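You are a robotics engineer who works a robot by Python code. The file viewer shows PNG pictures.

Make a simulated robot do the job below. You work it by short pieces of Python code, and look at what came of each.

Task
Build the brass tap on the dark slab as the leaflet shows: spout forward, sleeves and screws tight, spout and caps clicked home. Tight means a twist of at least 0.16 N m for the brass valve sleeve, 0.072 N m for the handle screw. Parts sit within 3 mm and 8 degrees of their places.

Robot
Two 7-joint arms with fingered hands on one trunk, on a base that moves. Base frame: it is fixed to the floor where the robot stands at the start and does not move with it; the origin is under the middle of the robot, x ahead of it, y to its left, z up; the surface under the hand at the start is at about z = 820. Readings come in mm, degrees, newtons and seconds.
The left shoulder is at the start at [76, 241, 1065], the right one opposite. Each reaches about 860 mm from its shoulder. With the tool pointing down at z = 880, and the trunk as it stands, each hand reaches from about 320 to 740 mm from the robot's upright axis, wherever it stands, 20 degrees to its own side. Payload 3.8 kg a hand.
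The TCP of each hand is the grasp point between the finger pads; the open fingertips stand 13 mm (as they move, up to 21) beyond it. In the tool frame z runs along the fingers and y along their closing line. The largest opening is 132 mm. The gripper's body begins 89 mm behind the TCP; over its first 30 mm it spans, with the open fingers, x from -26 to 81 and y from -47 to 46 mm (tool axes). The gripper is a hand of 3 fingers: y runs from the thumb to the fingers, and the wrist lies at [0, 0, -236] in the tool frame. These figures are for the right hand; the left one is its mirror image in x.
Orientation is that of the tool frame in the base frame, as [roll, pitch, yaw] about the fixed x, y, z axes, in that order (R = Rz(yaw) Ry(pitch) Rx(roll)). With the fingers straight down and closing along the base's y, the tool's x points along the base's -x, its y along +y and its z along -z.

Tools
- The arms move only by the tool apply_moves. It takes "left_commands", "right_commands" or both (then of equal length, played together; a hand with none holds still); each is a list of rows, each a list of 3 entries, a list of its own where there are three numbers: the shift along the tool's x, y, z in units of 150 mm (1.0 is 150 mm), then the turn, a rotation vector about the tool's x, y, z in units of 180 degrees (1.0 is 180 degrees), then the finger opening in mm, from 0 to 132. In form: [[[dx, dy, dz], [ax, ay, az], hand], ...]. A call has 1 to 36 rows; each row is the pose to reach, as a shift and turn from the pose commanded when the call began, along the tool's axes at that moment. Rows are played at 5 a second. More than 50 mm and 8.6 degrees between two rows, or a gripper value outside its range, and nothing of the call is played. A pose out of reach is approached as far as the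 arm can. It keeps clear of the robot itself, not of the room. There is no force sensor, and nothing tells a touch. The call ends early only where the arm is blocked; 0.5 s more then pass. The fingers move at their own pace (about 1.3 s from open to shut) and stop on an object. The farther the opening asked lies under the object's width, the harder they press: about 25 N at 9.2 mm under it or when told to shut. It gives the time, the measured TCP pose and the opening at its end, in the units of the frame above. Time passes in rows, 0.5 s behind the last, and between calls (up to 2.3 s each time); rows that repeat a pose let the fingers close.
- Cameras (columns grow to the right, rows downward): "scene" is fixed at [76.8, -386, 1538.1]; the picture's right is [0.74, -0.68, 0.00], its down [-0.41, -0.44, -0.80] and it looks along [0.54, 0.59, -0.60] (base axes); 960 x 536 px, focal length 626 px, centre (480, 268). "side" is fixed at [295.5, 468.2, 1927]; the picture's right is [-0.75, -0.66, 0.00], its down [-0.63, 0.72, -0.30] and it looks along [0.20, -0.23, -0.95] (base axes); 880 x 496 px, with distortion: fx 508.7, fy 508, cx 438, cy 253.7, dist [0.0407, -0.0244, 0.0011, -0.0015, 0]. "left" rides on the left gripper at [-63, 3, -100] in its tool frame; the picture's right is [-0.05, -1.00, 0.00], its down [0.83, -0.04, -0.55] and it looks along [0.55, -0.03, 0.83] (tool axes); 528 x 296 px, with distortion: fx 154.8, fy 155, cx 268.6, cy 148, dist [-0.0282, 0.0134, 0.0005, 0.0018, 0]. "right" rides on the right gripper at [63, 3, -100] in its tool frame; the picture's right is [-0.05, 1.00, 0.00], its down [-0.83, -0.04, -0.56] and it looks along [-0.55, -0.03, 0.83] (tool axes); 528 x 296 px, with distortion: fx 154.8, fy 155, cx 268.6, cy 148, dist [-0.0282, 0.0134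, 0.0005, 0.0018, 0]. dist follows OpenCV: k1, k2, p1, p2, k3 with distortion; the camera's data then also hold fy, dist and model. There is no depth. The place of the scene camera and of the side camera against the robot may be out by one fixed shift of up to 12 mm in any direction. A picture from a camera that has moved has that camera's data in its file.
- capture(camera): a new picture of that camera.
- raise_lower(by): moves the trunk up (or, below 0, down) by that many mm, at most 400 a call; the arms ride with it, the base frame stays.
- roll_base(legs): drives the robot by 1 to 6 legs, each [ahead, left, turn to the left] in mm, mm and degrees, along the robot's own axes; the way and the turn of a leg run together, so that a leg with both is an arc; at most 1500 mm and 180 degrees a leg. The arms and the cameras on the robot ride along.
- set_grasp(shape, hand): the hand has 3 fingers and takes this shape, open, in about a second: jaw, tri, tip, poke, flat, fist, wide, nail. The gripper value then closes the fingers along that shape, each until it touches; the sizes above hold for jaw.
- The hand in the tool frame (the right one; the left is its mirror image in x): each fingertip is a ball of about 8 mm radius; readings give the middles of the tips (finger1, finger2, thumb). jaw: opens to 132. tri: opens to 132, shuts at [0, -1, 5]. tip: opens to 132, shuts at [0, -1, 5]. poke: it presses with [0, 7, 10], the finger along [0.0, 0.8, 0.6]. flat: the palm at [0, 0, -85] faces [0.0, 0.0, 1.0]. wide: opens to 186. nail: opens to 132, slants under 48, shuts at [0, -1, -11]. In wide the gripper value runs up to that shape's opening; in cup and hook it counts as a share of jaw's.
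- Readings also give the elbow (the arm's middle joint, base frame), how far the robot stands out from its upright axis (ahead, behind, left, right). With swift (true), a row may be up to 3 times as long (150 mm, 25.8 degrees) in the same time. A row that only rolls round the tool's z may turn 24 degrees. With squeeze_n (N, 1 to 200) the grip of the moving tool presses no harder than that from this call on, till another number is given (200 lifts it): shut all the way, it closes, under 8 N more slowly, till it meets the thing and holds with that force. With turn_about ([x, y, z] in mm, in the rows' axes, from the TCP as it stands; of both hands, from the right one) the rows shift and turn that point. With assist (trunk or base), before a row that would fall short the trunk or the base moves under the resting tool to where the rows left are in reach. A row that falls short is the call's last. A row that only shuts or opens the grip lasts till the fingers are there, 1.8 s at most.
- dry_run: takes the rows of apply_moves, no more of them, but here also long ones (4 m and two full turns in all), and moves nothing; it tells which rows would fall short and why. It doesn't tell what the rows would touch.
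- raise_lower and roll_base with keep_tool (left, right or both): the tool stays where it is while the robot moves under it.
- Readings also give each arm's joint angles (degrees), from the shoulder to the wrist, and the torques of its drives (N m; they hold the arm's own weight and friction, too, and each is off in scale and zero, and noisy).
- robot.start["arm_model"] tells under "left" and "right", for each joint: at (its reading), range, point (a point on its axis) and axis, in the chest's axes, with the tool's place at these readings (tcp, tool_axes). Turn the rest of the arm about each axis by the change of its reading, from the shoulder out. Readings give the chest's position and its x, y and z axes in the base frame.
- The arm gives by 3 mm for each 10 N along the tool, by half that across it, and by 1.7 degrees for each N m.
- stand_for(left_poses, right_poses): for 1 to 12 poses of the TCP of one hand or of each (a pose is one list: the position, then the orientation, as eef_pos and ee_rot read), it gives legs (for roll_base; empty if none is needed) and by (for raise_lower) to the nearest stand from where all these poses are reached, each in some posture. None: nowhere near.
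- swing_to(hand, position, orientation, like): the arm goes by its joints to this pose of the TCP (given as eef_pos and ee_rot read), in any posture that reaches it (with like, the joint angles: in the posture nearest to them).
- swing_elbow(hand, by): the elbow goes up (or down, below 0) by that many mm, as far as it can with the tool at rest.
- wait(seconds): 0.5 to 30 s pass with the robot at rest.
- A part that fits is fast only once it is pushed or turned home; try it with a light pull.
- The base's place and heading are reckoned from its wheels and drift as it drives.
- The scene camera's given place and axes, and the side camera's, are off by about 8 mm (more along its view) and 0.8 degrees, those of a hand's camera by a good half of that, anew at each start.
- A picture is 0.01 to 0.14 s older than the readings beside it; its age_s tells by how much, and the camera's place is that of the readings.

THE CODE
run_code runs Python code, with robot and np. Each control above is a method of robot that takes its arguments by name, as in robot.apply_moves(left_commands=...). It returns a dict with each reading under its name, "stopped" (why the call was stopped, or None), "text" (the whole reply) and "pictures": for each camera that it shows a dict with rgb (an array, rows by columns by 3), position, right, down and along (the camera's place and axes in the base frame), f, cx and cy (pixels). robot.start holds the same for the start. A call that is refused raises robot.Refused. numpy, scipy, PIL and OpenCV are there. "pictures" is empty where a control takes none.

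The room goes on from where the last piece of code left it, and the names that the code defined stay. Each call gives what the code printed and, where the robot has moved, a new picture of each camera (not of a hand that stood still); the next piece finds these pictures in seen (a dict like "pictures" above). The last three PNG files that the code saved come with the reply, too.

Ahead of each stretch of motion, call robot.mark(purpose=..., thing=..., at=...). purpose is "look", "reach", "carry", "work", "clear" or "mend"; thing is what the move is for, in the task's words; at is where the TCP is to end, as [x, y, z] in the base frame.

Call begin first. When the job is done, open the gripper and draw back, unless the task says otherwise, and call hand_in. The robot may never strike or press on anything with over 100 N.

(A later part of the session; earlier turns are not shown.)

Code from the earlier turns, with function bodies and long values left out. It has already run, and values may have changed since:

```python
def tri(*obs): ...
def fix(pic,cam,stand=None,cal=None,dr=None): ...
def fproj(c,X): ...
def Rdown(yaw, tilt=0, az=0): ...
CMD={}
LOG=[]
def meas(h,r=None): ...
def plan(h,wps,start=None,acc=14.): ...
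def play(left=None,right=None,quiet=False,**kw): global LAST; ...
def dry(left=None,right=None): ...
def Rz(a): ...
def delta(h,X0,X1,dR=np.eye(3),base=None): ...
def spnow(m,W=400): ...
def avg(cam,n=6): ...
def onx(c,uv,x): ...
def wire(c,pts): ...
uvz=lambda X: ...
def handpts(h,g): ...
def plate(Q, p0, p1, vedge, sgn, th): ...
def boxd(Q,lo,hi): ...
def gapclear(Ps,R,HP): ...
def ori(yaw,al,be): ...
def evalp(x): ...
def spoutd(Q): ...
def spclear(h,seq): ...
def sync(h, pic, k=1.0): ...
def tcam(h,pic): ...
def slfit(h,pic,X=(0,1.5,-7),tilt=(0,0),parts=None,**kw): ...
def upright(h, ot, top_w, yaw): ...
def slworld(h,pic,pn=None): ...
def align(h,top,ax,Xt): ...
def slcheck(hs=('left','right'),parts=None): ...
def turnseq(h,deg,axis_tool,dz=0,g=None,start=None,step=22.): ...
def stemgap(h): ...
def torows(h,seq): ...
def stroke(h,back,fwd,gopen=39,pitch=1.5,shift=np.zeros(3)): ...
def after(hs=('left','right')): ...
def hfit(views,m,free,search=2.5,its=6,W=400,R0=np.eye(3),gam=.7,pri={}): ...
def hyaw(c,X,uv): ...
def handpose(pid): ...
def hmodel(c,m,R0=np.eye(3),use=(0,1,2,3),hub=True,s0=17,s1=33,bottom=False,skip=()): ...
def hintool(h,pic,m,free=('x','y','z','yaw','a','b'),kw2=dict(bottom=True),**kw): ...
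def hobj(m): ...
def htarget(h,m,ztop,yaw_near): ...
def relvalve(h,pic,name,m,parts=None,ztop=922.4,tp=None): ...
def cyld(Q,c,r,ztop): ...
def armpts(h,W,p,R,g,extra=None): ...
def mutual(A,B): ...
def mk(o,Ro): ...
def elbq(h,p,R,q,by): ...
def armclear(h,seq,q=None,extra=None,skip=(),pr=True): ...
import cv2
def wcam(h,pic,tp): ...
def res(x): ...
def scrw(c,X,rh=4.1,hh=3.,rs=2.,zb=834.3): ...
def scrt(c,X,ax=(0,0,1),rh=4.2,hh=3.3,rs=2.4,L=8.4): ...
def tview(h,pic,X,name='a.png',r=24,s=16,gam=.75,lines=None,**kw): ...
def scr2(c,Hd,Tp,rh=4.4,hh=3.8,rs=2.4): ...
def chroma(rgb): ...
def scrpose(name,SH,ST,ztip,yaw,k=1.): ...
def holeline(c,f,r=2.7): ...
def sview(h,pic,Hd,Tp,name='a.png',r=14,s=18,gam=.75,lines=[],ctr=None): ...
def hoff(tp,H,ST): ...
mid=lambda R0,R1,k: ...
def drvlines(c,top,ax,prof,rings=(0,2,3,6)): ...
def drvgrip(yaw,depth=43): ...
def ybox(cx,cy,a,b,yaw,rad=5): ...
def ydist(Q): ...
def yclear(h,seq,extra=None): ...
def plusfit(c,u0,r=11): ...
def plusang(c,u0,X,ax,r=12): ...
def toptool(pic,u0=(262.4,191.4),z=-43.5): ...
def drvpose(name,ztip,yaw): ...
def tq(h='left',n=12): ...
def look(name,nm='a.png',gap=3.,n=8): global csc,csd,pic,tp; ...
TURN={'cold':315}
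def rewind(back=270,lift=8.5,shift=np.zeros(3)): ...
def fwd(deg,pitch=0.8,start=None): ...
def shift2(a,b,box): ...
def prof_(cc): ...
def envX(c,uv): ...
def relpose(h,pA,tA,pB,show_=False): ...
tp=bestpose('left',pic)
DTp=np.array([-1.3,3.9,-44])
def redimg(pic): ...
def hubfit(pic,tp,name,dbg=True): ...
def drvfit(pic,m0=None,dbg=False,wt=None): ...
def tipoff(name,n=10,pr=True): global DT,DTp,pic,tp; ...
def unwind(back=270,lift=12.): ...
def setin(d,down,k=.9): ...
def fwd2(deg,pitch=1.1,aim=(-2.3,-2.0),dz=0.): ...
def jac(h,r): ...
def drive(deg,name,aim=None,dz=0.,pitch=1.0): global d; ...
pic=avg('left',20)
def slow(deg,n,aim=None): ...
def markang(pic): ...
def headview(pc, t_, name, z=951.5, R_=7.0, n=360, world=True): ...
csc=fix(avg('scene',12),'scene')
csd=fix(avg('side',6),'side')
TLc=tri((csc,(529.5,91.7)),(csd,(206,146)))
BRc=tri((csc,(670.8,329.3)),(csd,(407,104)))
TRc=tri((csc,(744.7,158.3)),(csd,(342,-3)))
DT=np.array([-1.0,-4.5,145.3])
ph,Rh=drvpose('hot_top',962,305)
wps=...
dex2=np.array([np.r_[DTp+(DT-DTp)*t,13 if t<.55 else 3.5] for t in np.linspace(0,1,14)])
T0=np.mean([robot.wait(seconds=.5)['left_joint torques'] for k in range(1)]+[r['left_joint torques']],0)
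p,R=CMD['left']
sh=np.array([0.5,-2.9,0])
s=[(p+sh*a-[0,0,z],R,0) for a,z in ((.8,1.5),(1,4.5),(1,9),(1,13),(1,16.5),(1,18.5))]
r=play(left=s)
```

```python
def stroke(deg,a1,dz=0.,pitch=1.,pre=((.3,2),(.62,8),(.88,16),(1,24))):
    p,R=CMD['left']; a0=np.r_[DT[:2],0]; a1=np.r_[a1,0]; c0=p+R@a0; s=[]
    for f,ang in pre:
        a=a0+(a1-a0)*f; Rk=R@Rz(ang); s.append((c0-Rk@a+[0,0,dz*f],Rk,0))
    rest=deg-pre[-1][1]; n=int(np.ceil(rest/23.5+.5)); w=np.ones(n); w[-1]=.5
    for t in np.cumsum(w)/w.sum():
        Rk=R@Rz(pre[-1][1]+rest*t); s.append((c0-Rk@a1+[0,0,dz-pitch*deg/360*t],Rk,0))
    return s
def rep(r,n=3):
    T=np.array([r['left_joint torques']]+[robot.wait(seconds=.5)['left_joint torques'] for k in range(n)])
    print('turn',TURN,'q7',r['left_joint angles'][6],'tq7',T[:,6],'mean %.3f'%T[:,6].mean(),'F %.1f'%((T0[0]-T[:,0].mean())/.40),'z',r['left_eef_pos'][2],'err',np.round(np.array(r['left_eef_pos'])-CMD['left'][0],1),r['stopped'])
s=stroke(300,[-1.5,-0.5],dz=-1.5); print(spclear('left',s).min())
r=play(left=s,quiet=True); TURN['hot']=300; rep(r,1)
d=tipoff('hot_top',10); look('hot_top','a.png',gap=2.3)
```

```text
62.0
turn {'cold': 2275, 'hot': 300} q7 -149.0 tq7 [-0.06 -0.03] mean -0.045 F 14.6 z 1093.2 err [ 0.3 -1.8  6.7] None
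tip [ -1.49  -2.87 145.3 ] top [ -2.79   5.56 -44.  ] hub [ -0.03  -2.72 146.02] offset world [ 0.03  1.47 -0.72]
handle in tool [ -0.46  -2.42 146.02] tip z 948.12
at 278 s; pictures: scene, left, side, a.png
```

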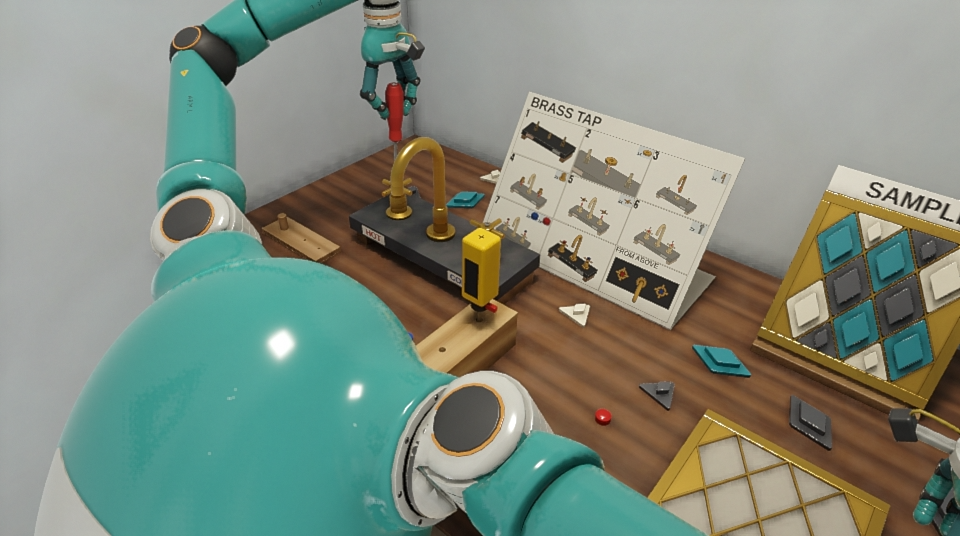

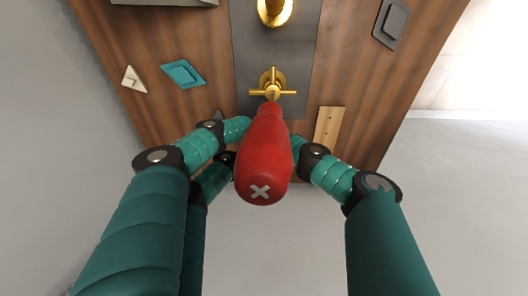

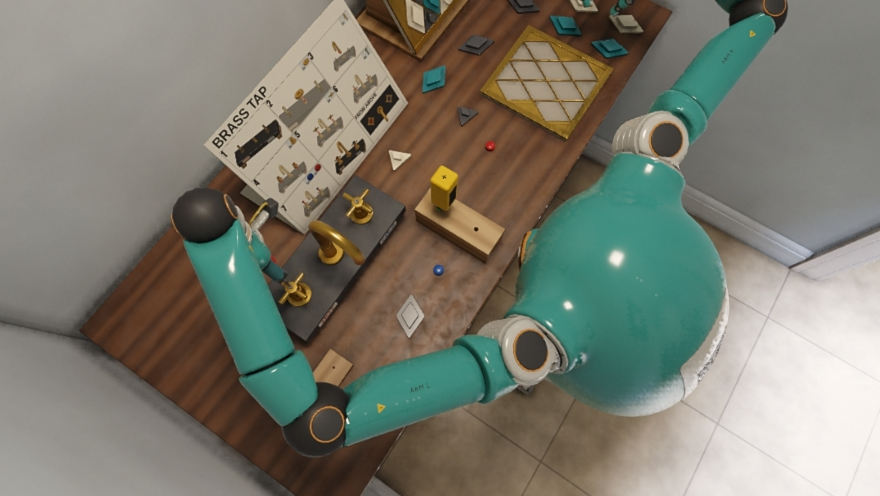

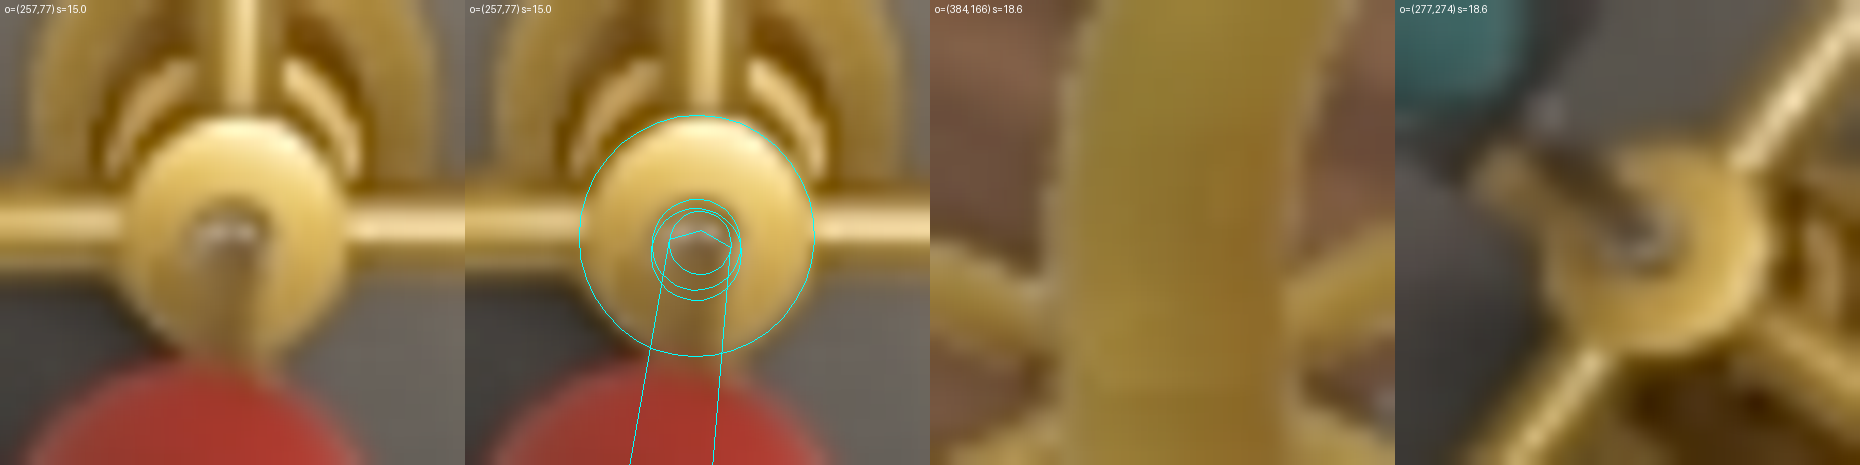

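```python
def unw(back=270,lift=13.,dy=-1.3):
    p,R=CMD['left']; a=np.r_[np.clip(DT[:2],-3.2,3.2),0]; p1=p+[0,dy,lift]
    return [(p+[0,dy*.8,lift*.5],R,0),(p1,R,0)]+turnseq('left',-back,a,0,0,start=(p1,R),step=23.5)
def sin_(d,down,k=.9,dy=1.6):
    p,R=CMD['left']; sh=np.r_[d[:2]*k,0]
    return [(p+sh*a+[0,dy*b,-z],R,0) for a,b,z in ((.85,0,.6),(1,0,3.),(1,.15,7),(1,.7,(7+down)/2+.5),(1,1,down))]
r=play(left=unw(),quiet=True); rep(r,1); d=tipoff('hot_top',10); look('hot_top','a.png',gap=2.3)
```

```text
turn {'cold': 2275, 'hot': 300} q7 118.0 tq7 [-0.03 -0.05] mean -0.040 F 1.9 z 1100.3 err [ 2.3 -0.4  0.8] None
tip [  0.61  -6.19 145.3 ] top [ -4.62   6.77 -44.  ] hub [ -0.17  -4.05 152.4 ] offset world [-0.59 -2.22 -7.1 ]
handle in tool [ -0.67  -3.55 152.4 ] tip z 954.5
at 282 s; pictures: scene, left, side, a.png
```

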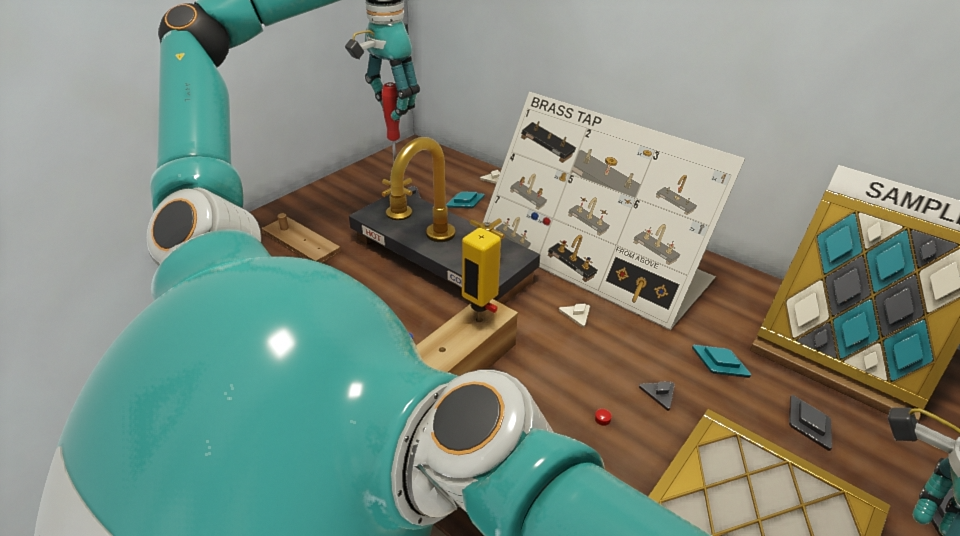

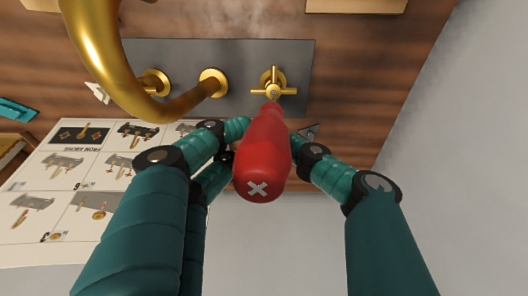

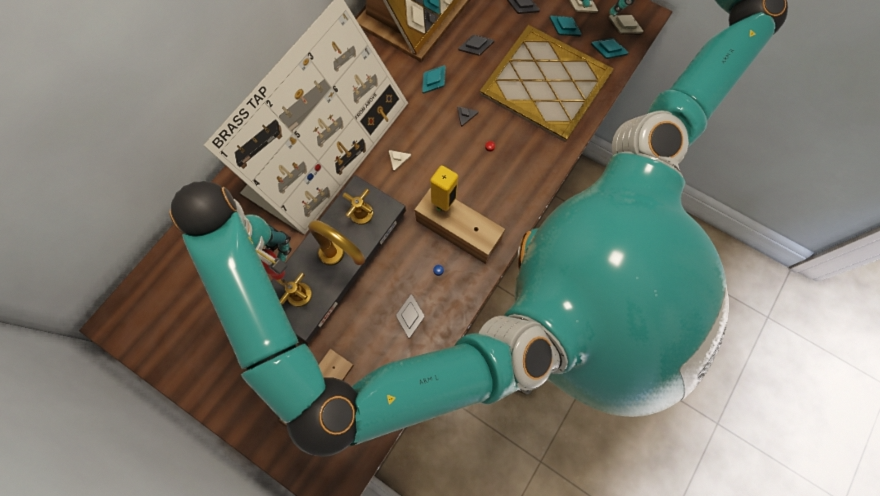

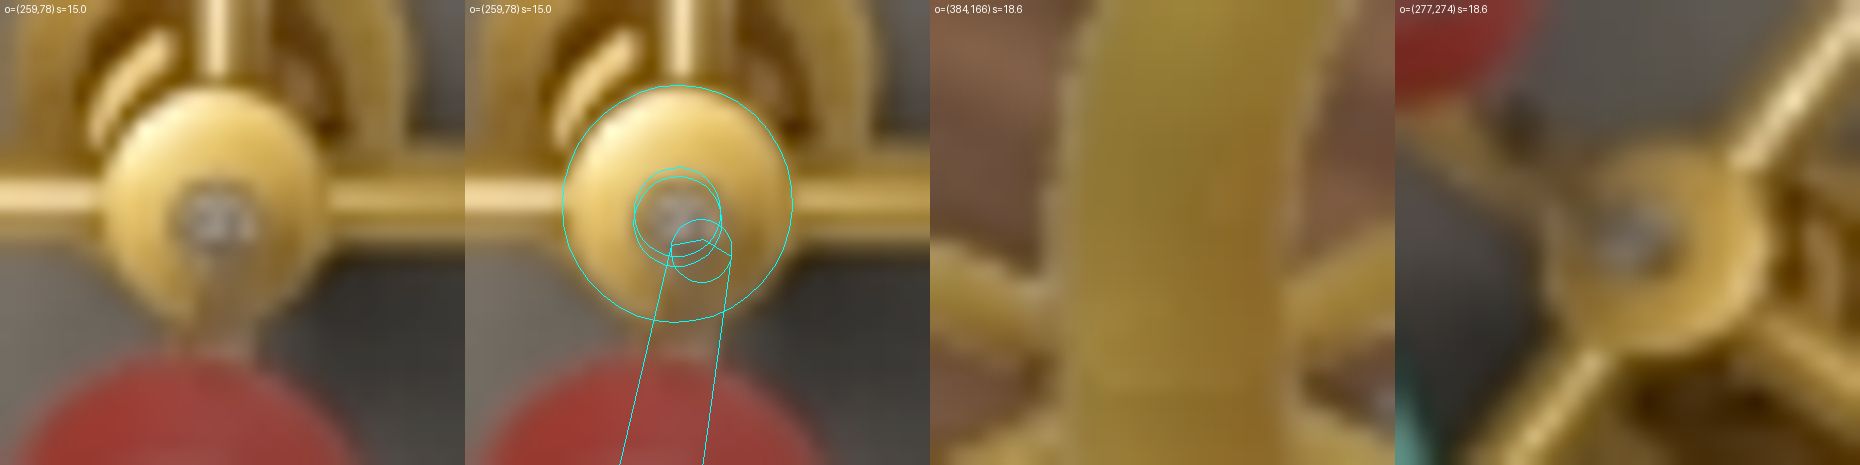

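```python
def cyc(deg=270,down=13.,a1=(-1,-2.2),back=True):
    global d
    s=sin_(d,down); sv=CMD['left']; CMD['left']=s[-1][:2]; s2=stroke(deg,a1,pre=((.35,3),(.7,11),(1,19))); CMD['left']=sv
    r=play(left=s+s2,quiet=True); TURN['hot']+=deg; rep(r,1); d=tipoff('hot_top',8); look('hot_top','a.png',gap=1.5)
    return r
r=cyc()
```

```text
turn {'cold': 2275, 'hot': 570} q7 -149.6 tq7 [-0.08  0.01] mean -0.035 F 14.1 z 1093.6 err [ 1.5 -2.8  7.9] None
tip [ -1.91  -3.97 145.3 ] top [ -2.6   6.  -44. ] hub [ -0.26  -4.17 145.85] offset world [-0.33  1.62 -0.56]
handle in tool [ -0.09  -4.35 145.85] tip z 947.96
at 287 s; pictures: scene, left, side, a.png
```

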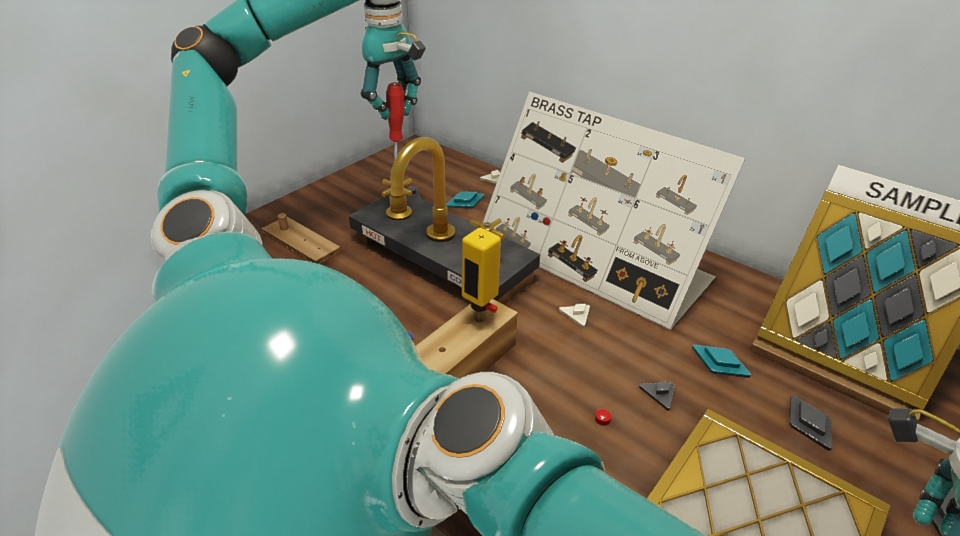

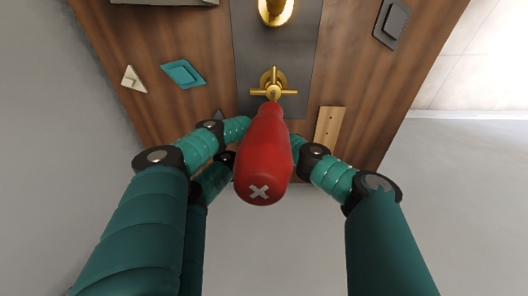

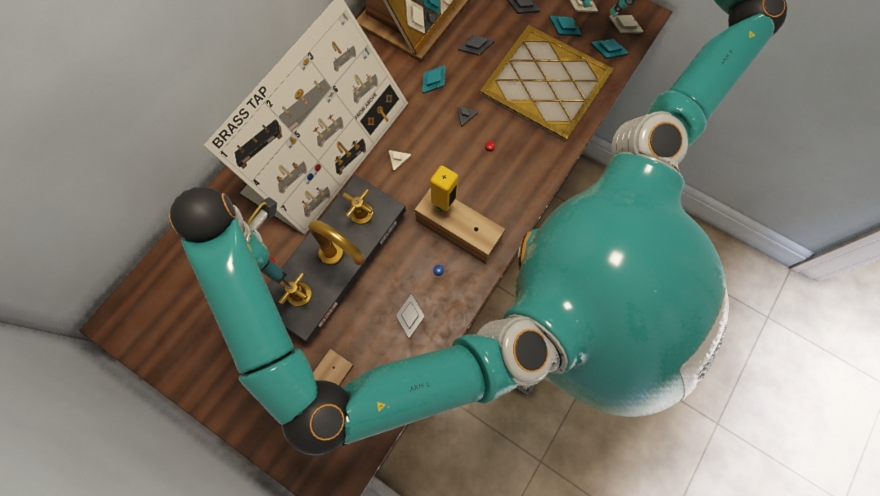

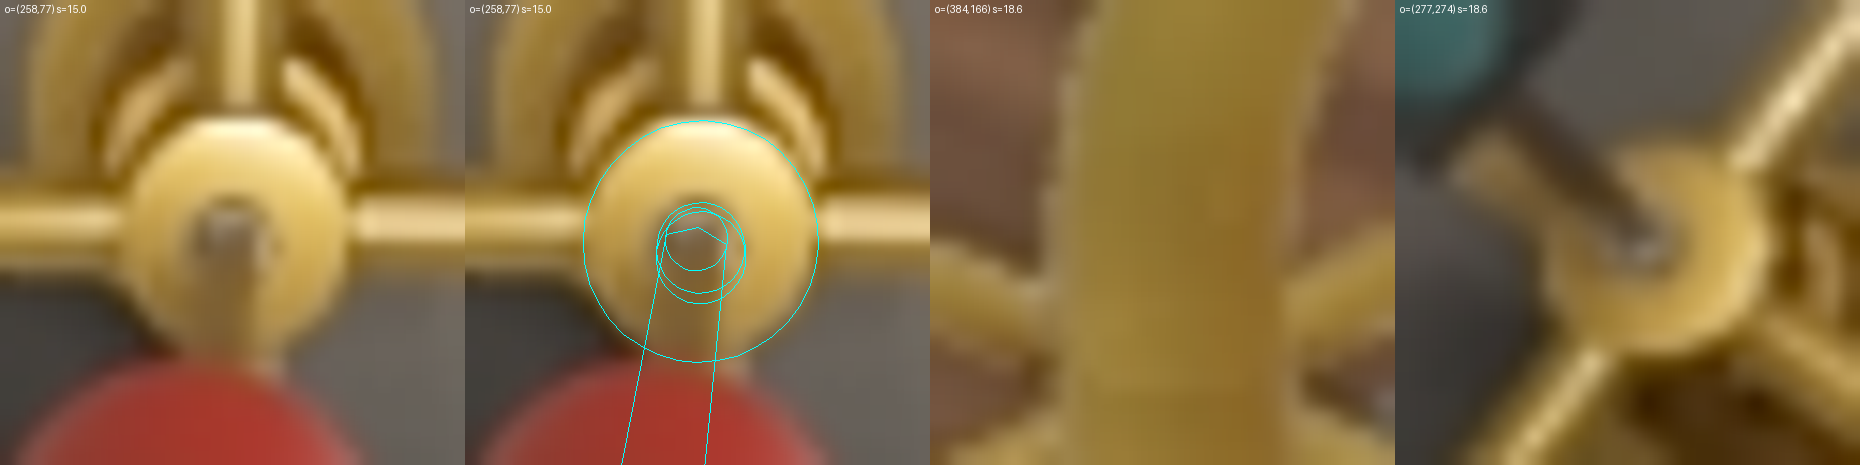

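```python
for i in list(range(30,38))+list(range(76,len(LOG))):
    r_=LOG[i]; print(i,r_['t'],'q7',r_['left_joint angles'][6],'tq7',r_['left_joint torques'][6],'tq1',r_['left_joint torques'][0],r_['left_fingertips'], r_['right_fingertips'] if i<38 else '')
def xang(pc):
    c=tcam('left',pc); T_,_=drvfit(pc); a=np.linspace(-9,9,121); A,B=np.meshgrid(a,a,indexing='ij')
    X=T_+np.c_[A.ravel(),B.ravel(),np.zeros(A.size)]; uv=fproj(c,X).astype(np.float32).reshape(121,121,2)
    I=cv2.remap(pc['rgb'].astype(np.float32),uv[...,0],uv[...,1],cv2.INTER_CUBIC); w=np.clip((I[...,1]+I[...,2])/(2*I[...,0]+1)-.5,0,.35)*(A**2+B**2<6.5**2)
    cx,cy=(w*A).sum()/w.sum(),(w*B).sum()/w.sum(); z=(A-cx)+1j*(B-cy)
    return np.degrees(np.angle((w*z**4/(np.abs(z)**2+1e-6)).sum()))/4
for nm in ['picO','picQ','picHot0','pic']: print(nm,xang(globals()[nm]))
```

```text
30 74.2 q7 150.9 tq7 0.02 tq1 10.6 [[-11.4, 18.9, 4.9], [11.5, 18.2, 6.0], [0.4, -20.1, 4.3]] [[11.7, 19.0, 5.3], [-11.7, 18.9, 4.7], [-0.2, -19.9, 3.8]]
31 76.7 q7 150.9 tq7 -0.02 tq1 10.32 [[-11.4, 18.9, 4.9], [11.5, 18.2, 6.0], [0.4, -20.1, 4.3]] [[11.8, 30.6, 5.0], [-12.3, 30.0, 5.1], [0.0, -30.9, 4.0]]
32 82.1 q7 -152.0 tq7 0.03 tq1 11.21 [[-11.4, 18.9, 4.9], [11.5, 18.2, 6.0], [-0.2, -20.9, 4.3]] [[11.6, 20.8, 5.7], [-12.0, 19.3, 4.8], [1.2, -20.0, 3.4]]
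33 91.3 q7 -152.4 tq7 -0.06 tq1 10.83 [[-11.8, 20.6, 4.7], [11.7, 20.0, 4.9], [-0.6, -20.5, 4.6]] [[11.6, 20.8, 5.7], [-12.0, 19.3, 4.8], [1.2, -20.0, 3.4]]
34 101.0 q7 -152.2 tq7 0.0 tq1 11.44 [[-11.8, 20.6, 4.7], [12.1, 18.7, 4.9], [0.5, -20.9, 3.5]] [[11.6, 20.8, 5.7], [-12.1, 19.0, 4.9], [1.2, -20.0, 3.4]]
35 109.3 q7 -55.1 tq7 -0.16 tq1 11.66 [[-11.8, 20.6, 4.7], [12.7, 18.4, 5.2], [0.5, -20.9, 3.5]] [[12.6, 16.1, 5.4], [-11.7, 21.9, 6.0], [0.3, -18.6, 3.1]]
36 110.6 q7 -79.8 tq7 -0.37 tq1 11.45 [[-12.4, 20.6, 5.6], [11.8, 14.9, 3.5], [0.3, -19.8, 4.3]] [[12.6, 16.1, 5.4], [-11.7, 21.9, 6.0], [-0.1, -19.0, 3.6]]
37 114.6 q7 -80.4 tq7 -0.02 tq1 10.91 [[-11.7, 29.8, 5.7], [11.6, 29.6, 5.9], [0.0, -30.3, 4.7]] [[12.1, 33.3, 4.6], [-11.6, 34.2, 6.2], [0.0, -33.6, 3.2]]
76 187.4 q7 154.6 tq7 0.04 tq1 12.92 [[-11.1, 19.7, 5.4], [13.2, 14.5, 4.7], [-0.5, -17.0, 4.4]] 
77 188.4 q7 155.2 tq7 0.04 tq1 10.05 [[-11.1, 19.7, 5.4], [13.2, 14.5, 4.7], [-0.1, -16.2, 4.0]] 
78 191.8 q7 -157.7 tq7 -0.01 tq1 10.27 [[-11.1, 19.7, 5.4], [13.2, 14.5, 4.7], [0.1, -16.2, 4.3]] 
79 195.9 q7 105.0 tq7 0.05 tq1 9.98 [[-11.1, 19.7, 5.4], [13.2, 14.5, 4.7], [0.1, -16.2, 4.3]] 
80 199.0 q7 -158.3 tq7 -0.07 tq1 10.27 [[-12.8, 19.5, 5.0], [13.2, 14.5, 4.7], [0.1, -16.2, 4.3]] 
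81 202.3 q7 104.2 tq7 0.05 tq1 12.86 [[-12.8, 19.5, 5.0], [13.2, 14.5, 4.7], [0.1, -16.2, 4.3]] 
82 203.8 q7 104.0 tq7 0.0 tq1 8.02 [[-12.8, 19.5, 5.0], [12.7, 14.4, 4.1], [0.1, -16.2, 4.3]] 
83 206.8 q7 -156.9 tq7 0.0 tq1 8.64 [[-12.8, 19.5, 5.0], [12.7, 14.4, 4.1], [0.1, -16.2, 4.3]] 
84 210.9 q7 104.4 tq7 0.01 tq1 6.14 [[-12.0, 20.3, 5.0], [11.7, 14.7, 5.3], [-0.2, -16.4, 4.3]] 
85 211.8 q7 103.9 tq7 -0.06 tq1 12.75 [[-12.0, 20.3, 5.0], [12.0, 13.9, 4.8], [-0.1, -16.3, 2.6]] 
86 212.7 q7 104.1 tq7 0.03 tq1 12.87 [[-12.0, 20.3, 5.0], [12.0, 13.9, 4.8], [-0.1, -16.3, 2.6]] 
87 213.5 q7 104.7 tq7 0.06 tq1 8.82 [[-12.0, 20.3, 5.0], [12.0, 13.9, 4.8], [-0.1, -16.3, 2.6]] 
88 216.8 q7 -157.7 tq7 -0.07 tq1 7.36 [[-12.0, 20.3, 5.0], [11.7, 14.4, 3.5], [-0.1, -16.3, 2.6]] 
89 220.2 q7 104.8 tq7 -0.01 tq1 12.93 [[-12.0, 20.3, 5.0], [12.6, 13.7, 5.5], [-0.1, -16.3, 2.6]] 
90 221.3 q7 104.9 tq7 0.03 tq1 7.24 [[-12.0, 20.3, 5.0], [12.5, 14.0, 3.7], [-0.1, -16.3, 2.6]] 
91 223.8 q7 -48.2 tq7 0.03 tq1 9.17 [[-12.0, 20.3, 5.0], [12.5, 14.0, 3.7], [-0.1, -16.3, 2.6]] 
92 225.5 q7 -157.8 tq7 -0.05 tq1 7.16 [[-12.1, 19.4, 4.4], [12.5, 14.0, 3.7], [-0.1, -16.3, 2.6]] 
93 228.9 q7 104.0 tq7 0.01 tq1 12.83 [[-12.1, 20.5, 5.0], [12.5, 14.0, 3.7], [-0.1, -16.3, 2.6]] 
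94 230.1 q7 104.4 tq7 0.03 tq1 6.97 [[-12.4, 20.1, 3.9], [12.5, 14.0, 3.7], [-0.1, -16.3, 2.6]] 
95 232.2 q7 -58.2 tq7 -0.04 tq1 7.0 [[-11.8, 20.7, 5.4], [12.5, 14.0, 3.7], [-0.1, -16.3, 2.6]] 
96 233.9 q7 -157.8 tq7 -0.05 tq1 7.51 [[-11.9, 20.1, 3.8], [12.5, 14.0, 3.7], [-0.1, -16.3, 2.6]] 
97 237.3 q7 104.4 tq7 0.04 tq1 12.81 [[-12.4, 20.4, 4.4], [12.5, 12.9, 3.3], [-0.1, -16.3, 2.6]] 
98 238.7 q7 104.9 tq7 -0.06 tq1 7.62 [[-12.3, 20.2, 3.7], [12.5, 12.9, 3.3], [-0.1, -16.3, 2.6]] 
99 239.8 q7 54.0 tq7 -0.03 tq1 7.5 [[-12.3, 20.2, 3.7], [12.5, 12.9, 3.3], [-0.1, -16.3, 2.6]] 
100 240.8 q7 0.9 tq7 -0.06 tq1 7.1 [[-12.3, 20.2, 3.7], [12.5, 12.9, 3.3], [-0.1, -16.3, 2.6]] 
101 241.7 q7 -52.8 tq7 -0.05 tq1 7.26 [[-12.3, 20.2, 3.7], [12.5, 12.9, 3.3], [-0.1, -16.3, 2.6]] 
102 242.8 q7 -105.0 tq7 -0.04 tq1 7.17 [[-12.3, 20.2, 3.7], [12.5, 12.9, 3.3], [-0.1, -16.3, 2.6]] 
103 243.9 q7 -157.4 tq7 -0.05 tq1 7.64 [[-12.3, 20.2, 3.7], [12.5, 12.9, 3.3], [-0.1, -16.3, 2.6]] 
104 247.4 q7 104.3 tq7 -0.07 tq1 12.95 [[-12.4, 20.0, 4.9], [12.5, 12.9, 3.3], [-0.1, -16.3, 2.6]] 
105 248.5 q7 104.8 tq7 0.03 tq1 4.98 [[-12.2, 20.1, 3.7], [12.5, 12.9, 3.3], [-0.1, -16.3, 2.6]] 
106 249.6 q7 58.6 tq7 -0.07 tq1 5.98 [[-11.8, 20.3, 5.3], [12.5, 12.9, 3.3], [-0.1, -16.3, 2.6]] 
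107 250.7 q7 10.6 tq7 -0.05 tq1 6.07 [[-11.8, 20.3, 5.3], [12.5, 12.9, 3.3], [-0.1, -16.3, 2.6]] 
108 251.6 q7 -37.8 tq7 -0.05 tq1 6.41 [[-11.8, 20.3, 5.3], [12.5, 12.9, 3.3], [-0.1, -16.3, 2.6]] 
109 253.9 q7 -37.5 tq7 0.03 tq1 3.37 [[-11.8, 20.3, 5.3], [12.5, 12.9, 3.3], [-0.1, -16.3, 2.6]] 
110 254.8 q7 -76.9 tq7 0.01 tq1 2.64 [[-11.8, 20.3, 5.3], [12.5, 12.9, 3.3], [-0.1, -16.3, 2.6]] 
111 255.7 q7 -86.3 tq7 -0.06 tq1 2.75 [[-11.8, 20.3, 5.3], [12.5, 12.9, 3.3], [-0.1, -16.3, 2.6]] 
112 256.6 q7 -95.6 tq7 -0.02 tq1 3.29 [[-11.8, 20.3, 5.3], [12.5, 12.9, 3.3], [-0.1, -16.3, 2.6]] 
113 258.1 q7 -157.1 tq7 0.03 tq1 3.02 [[-11.8, 20.3, 5.3], [12.5, 12.9, 3.3], [0.1, -14.9, 3.0]] 
114 261.7 q7 104.1 tq7 -0.05 tq1 12.71 [[-11.8, 20.3, 5.3], [12.5, 12.9, 3.3], [0.2, -16.1, 3.2]] 
115 262.6 q7 148.0 tq7 0.03 tq1 12.6 [[-11.8, 20.3, 5.3], [12.5, 12.9, 3.3], [0.2, -16.1, 3.2]] 
116 264.2 q7 148.5 tq7 -0.01 tq1 0.96 [[-12.5, 20.5, 5.0], [11.7, 13.4, 3.6], [0.1, -15.5, 1.9]] 
117 266.4 q7 83.3 tq7 -0.03 tq1 2.19 [[-12.5, 20.5, 5.0], [11.7, 13.4, 3.6], [0.1, -15.5, 1.9]] 
118 272.0 q7 146.5 tq7 0.04 tq1 10.36 [[-12.5, 20.5, 5.0], [11.7, 12.8, 4.3], [-0.1, -14.1, 3.2]] 
119 273.9 q7 147.8 tq7 0.05 tq1 5.97 [[-12.5, 20.5, 5.0], [11.7, 13.9, 4.2], [-0.1, -14.1, 3.2]] 
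120 277.7 q7 -149.0 tq7 -0.06 tq1 4.45 [[-12.5, 20.5, 5.0], [11.8, 13.3, 3.9], [-0.1, -14.1, 3.2]] 
121 281.7 q7 118.0 tq7 -0.03 tq1 9.56 [[-12.5, 20.5, 5.0], [11.8, 13.3, 3.9], [-0.1, -14.1, 3.2]] 
122 286.5 q7 -149.6 tq7 -0.08 tq1 4.56 [[-12.5, 20.5, 5.0], [11.8, 13.3, 3.9], [-0.1, -14.1, 3.2]] 
picO -44.80423988892863
picQ 44.69667149993323
picHot0 44.29449859002492
pic 44.276311751978675
at 287 s; pictures: none, as the robot has not moved
```

```python
XL=[]
def gauge(tag,r,n=2):
    T=np.array([r['left_joint torques']]+[robot.wait(seconds=.5)['left_joint torques'] for k in range(n)])
    global d
    d=tipoff('hot_top',8,pr=False); xa=xang(pic); xa=xa%90
    F=(T0[0]-T[:,0].mean())/.40; zc=CMD['left'][0][2]
    XL.append((tag,TURN['hot'],pic,xa,F,zc,T[:,6].mean(),fix(avg('side',6),'side')))
    print(tag,'turn',TURN['hot'],'q7',r['left_joint angles'][6],'tq7 %.3f X %.2f F %.1f zc %.1f contact %.1f z %.1f'%(T[:,6].mean(),xa,F,zc,zc+F/2,r['left_eef_pos'][2]),'tip',DT[:2],'top',DTp[:2],'d',d,r['stopped'])
gauge('end2',r,1)
r=play(left=unw(),quiet=True); gauge('free',r,0)
assert np.linalg.norm(d[:2])<4.5 and d[2]<-5
s=sin_(d,13.); sv=CMD['left']; CMD['left']=s[-1][:2]; s2=stroke(270,(-1,-2.2),pre=((.35,3),(.7,11),(1,19))); CMD['left']=sv
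r=play(left=s+s2,quiet=True); TURN['hot']+=270; gauge('end3',r,1); look('hot_top','a.png',gap=.7)
```

```text
end2 turn 570 q7 -149.6 tq7 -0.055 X 44.34 F 14.1 zc 1085.7 contact 1092.8 z 1093.6 tip [-1.94 -3.88] top [-2.64  6.02] d [-0.46  1.65 -0.56] None
free turn 570 q7 118.1 tq7 -0.020 X 44.35 F 0.6 zc 1098.7 contact 1099.0 z 1099.2 tip [-0.85 -5.66] top [-4.07  6.54] d [ 0.64 -2.35 -6.  ] None
end3 turn 840 q7 -149.5 tq7 -0.010 X 44.31 F 14.4 zc 1085.0 contact 1092.2 z 1093.3 tip [-2.47 -3.21] top [-2.45  5.78] d [-0.24  1.62 -0.08] None
handle in tool [ -1.29  -3.22 145.37] tip z 947.48
at 296 s; pictures: scene, side, a.png
```

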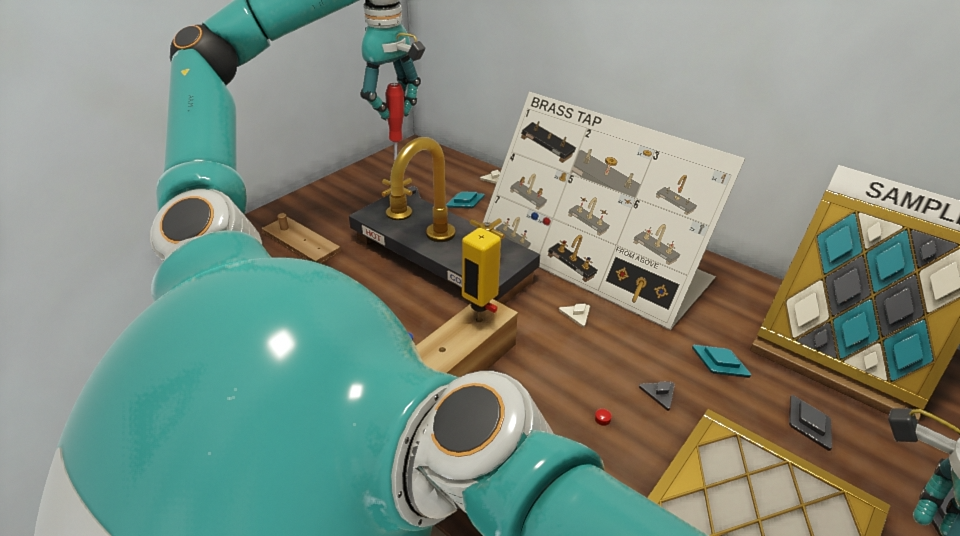

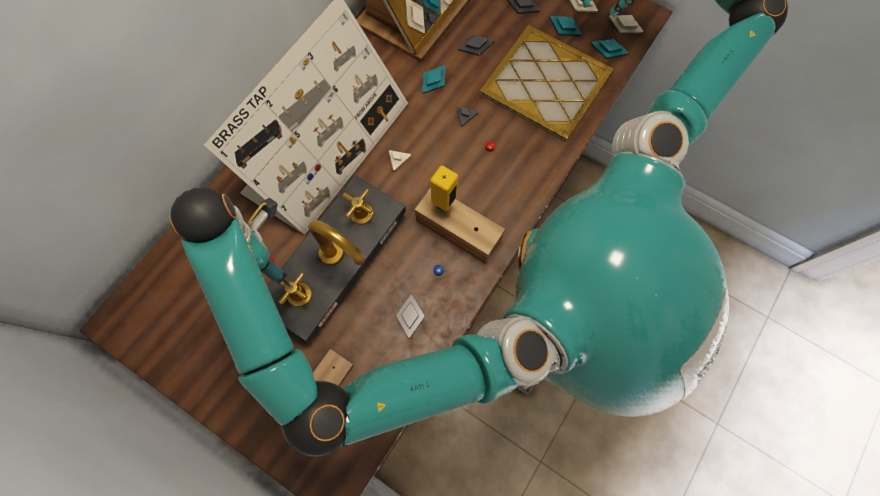

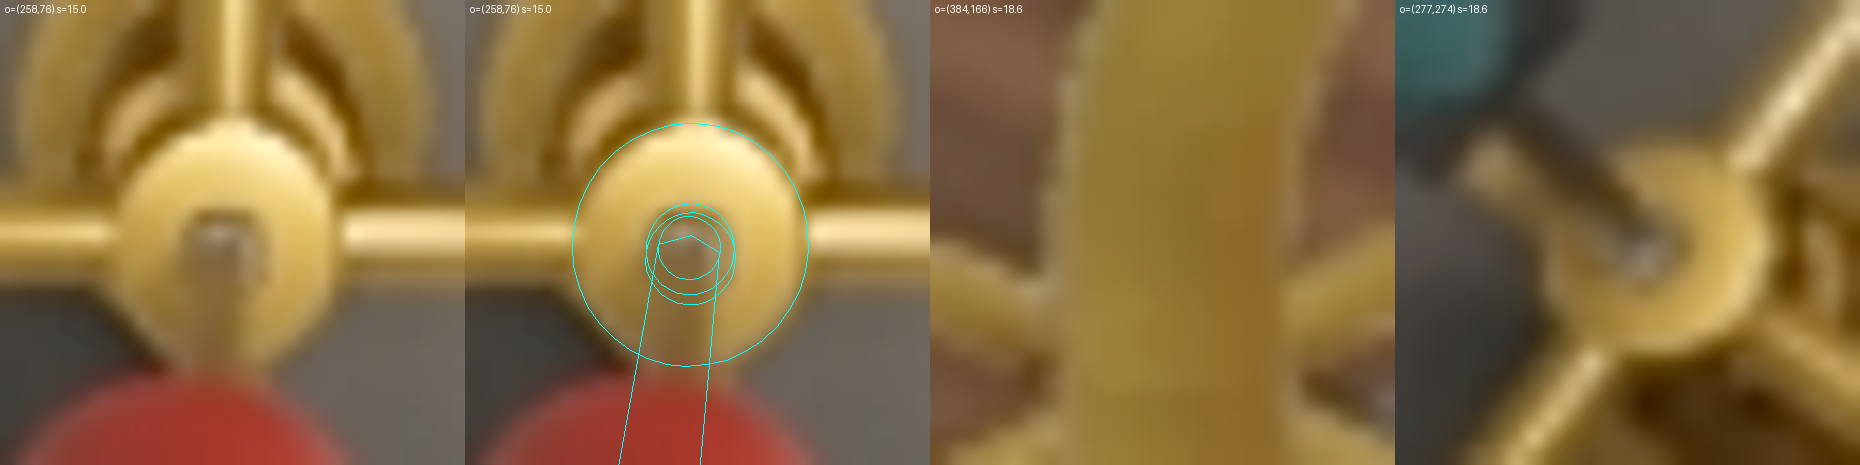

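```python
r=play(left=unw(),quiet=True); gauge('free',r,0)
assert np.linalg.norm(d[:2])<4.5 and d[2]<-4.5
s=sin_(d,14.); sv=CMD['left']; CMD['left']=s[-1][:2]; s2=stroke(90,(-1,-2.2),pre=((.35,3),(.7,11),(1,19))); CMD['left']=sv
r=play(left=s+s2,quiet=True); TURN['hot']+=90; gauge('q1',r,1)
def more(deg,a=(-1,-2.2),pitch=1.):
    r=play(left=turnseq('left',deg,np.r_[a,0],-pitch*deg/360,0,step=23.5),quiet=True); TURN['hot']+=deg; return r
for k in range(2):
    if abs(XL[-1][3]-44.3)>1: break
    r=more(90); gauge('q%d'%(k+2),r,1)
look('hot_top','a.png',gap=.3)
```

```text
free turn 840 q7 117.8 tq7 -0.060 X 44.62 F 0.1 zc 1098.0 contact 1098.0 z 1098.9 tip [-0.75 -5.19] top [-4.14  6.37] d [-0.11 -1.22 -5.7 ] None
q1 turn 930 q7 29.7 tq7 -0.045 X 44.29 F 16.5 zc 1083.7 contact 1092.0 z 1092.1 tip [-2.25 -3.32] top [-2.55  6.03] d [-0.61 -1.72  0.98] None
q2 turn 1020 q7 -59.8 tq7 -0.030 X 44.78 F 16.1 zc 1083.5 contact 1091.5 z 1091.4 tip [-2.39 -3.7 ] top [-2.32  6.18] d [-2.36  0.02  1.1 ] None
q3 turn 1110 q7 -149.9 tq7 -0.025 X 44.89 F 15.6 zc 1083.2 contact 1091.0 z 1092.1 tip [-2.68 -4.  ] top [-2.39  6.4 ] d [-0.41  1.52  1.48] None
handle in tool [ -1.95  -4.8  143.81] tip z 945.92
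at 307 s; pictures: scene, side, a.png
```

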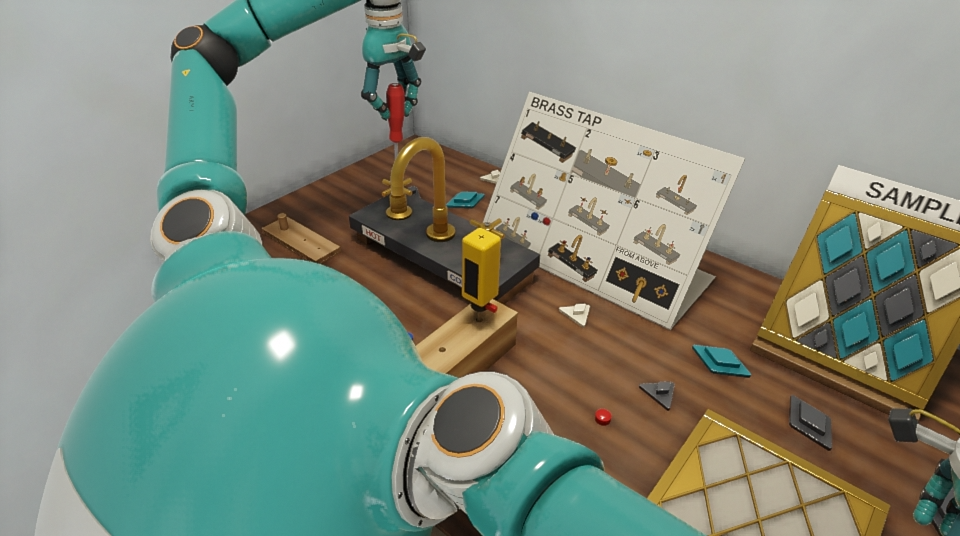

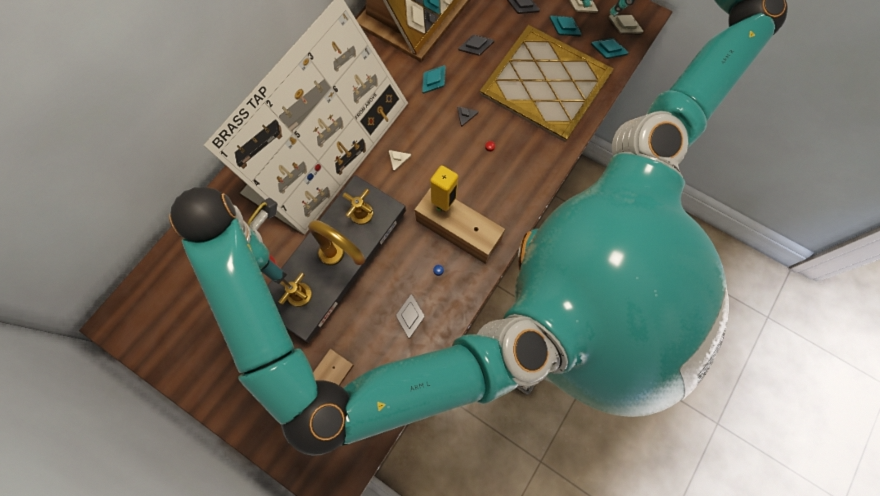

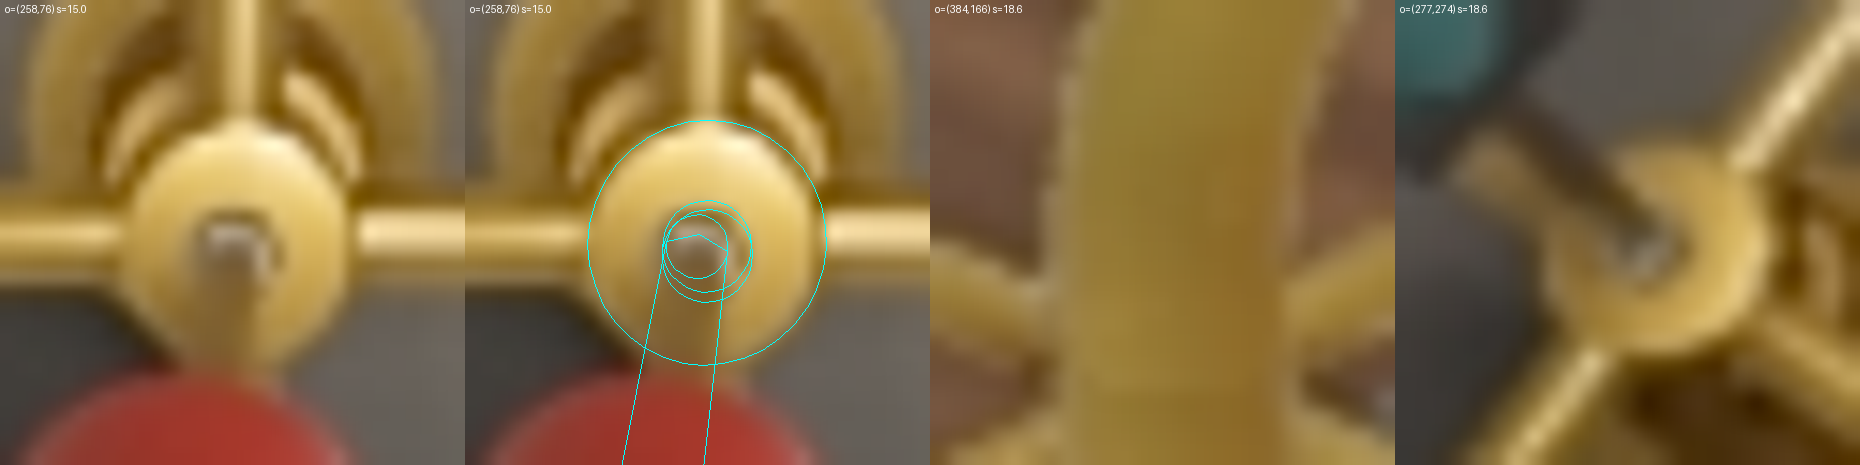

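```python
r=play(left=unw(lift=14.5,dy=-1.6),quiet=True); gauge('free',r,0)
assert np.linalg.norm(d[:2])<4.5 and d[2]<-4.5
s=sin_(d,17.,dy=2.4); sv=CMD['left']; CMD['left']=s[-1][:2]; s2=stroke(40,(-1,-2.2),pre=((.35,3),(.7,11),(1,19))); CMD['left']=sv
r=play(left=s+s2,quiet=True); TURN['hot']+=40; gauge('s1',r,1)
for k in range(6):
    if abs(XL[-1][3]-44.6)>1.2 or XL[-1][6]<-.11: break
    r=more(230/6,pitch=0.); gauge('s%d'%(k+2),r,1)
look('hot_top','a.png',gap=0)
```

```text
free turn 1110 q7 117.7 tq7 -0.060 X 44.89 F -0.1 zc 1097.7 contact 1097.7 z 1098.6 tip [ 0.34 -6.53] top [-4.78  7.06] d [-2.15 -2.28 -5.99] None
s1 turn 1150 q7 78.2 tq7 -0.030 X 44.18 F 20.0 zc 1080.6 contact 1090.6 z 1090.8 tip [-2.15 -3.19] top [-2.3  6.2] d [ 0.86 -0.99  1.82] None
s2 turn 1188.3333333333333 q7 40.7 tq7 -0.025 X 44.06 F 18.9 zc 1080.6 contact 1090.1 z 1091.9 tip [-2.05 -2.94] top [-2.43  6.11] d [ 0.02 -1.8   1.85] None
s3 turn 1226.6666666666665 q7 2.4 tq7 -0.025 X 44.63 F 19.1 zc 1080.6 contact 1090.1 z 1092.6 tip [-1.77 -4.39] top [-2.68  6.62] d [-1.62 -1.84  1.41] None
s4 turn 1264.9999999999998 q7 -35.4 tq7 -0.030 X 44.61 F 16.3 zc 1080.6 contact 1088.8 z 1091.2 tip [-1.23 -5.23] top [-2.98  7.03] d [-2.18 -0.92  1.95] None
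s5 turn 1303.333333333333 q7 -73.9 tq7 -0.040 X 45.13 F 18.1 zc 1080.6 contact 1089.6 z 1091.2 tip [-1.86 -5.83] top [-2.69  7.16] d [-2.21  0.76  1.8 ] None
s6 turn 1341.6666666666663 q7 -111.3 tq7 -0.035 X 44.59 F 18.8 zc 1080.6 contact 1090.0 z 1091.6 tip [-3.23 -5.88] top [-1.97  7.15] d [-1.14  1.95  1.81] None
s7 turn 1379.9999999999995 q7 -149.7 tq7 -0.045 X 44.46 F 17.7 zc 1080.6 contact 1089.4 z 1091.3 tip [-4.1  -4.31] top [-1.71  6.65] d [-0.23  2.09  2.02] None
handle in tool [ -1.46  -4.67 143.28] tip z 945.38
at 321 s; pictures: scene, side, a.png
```

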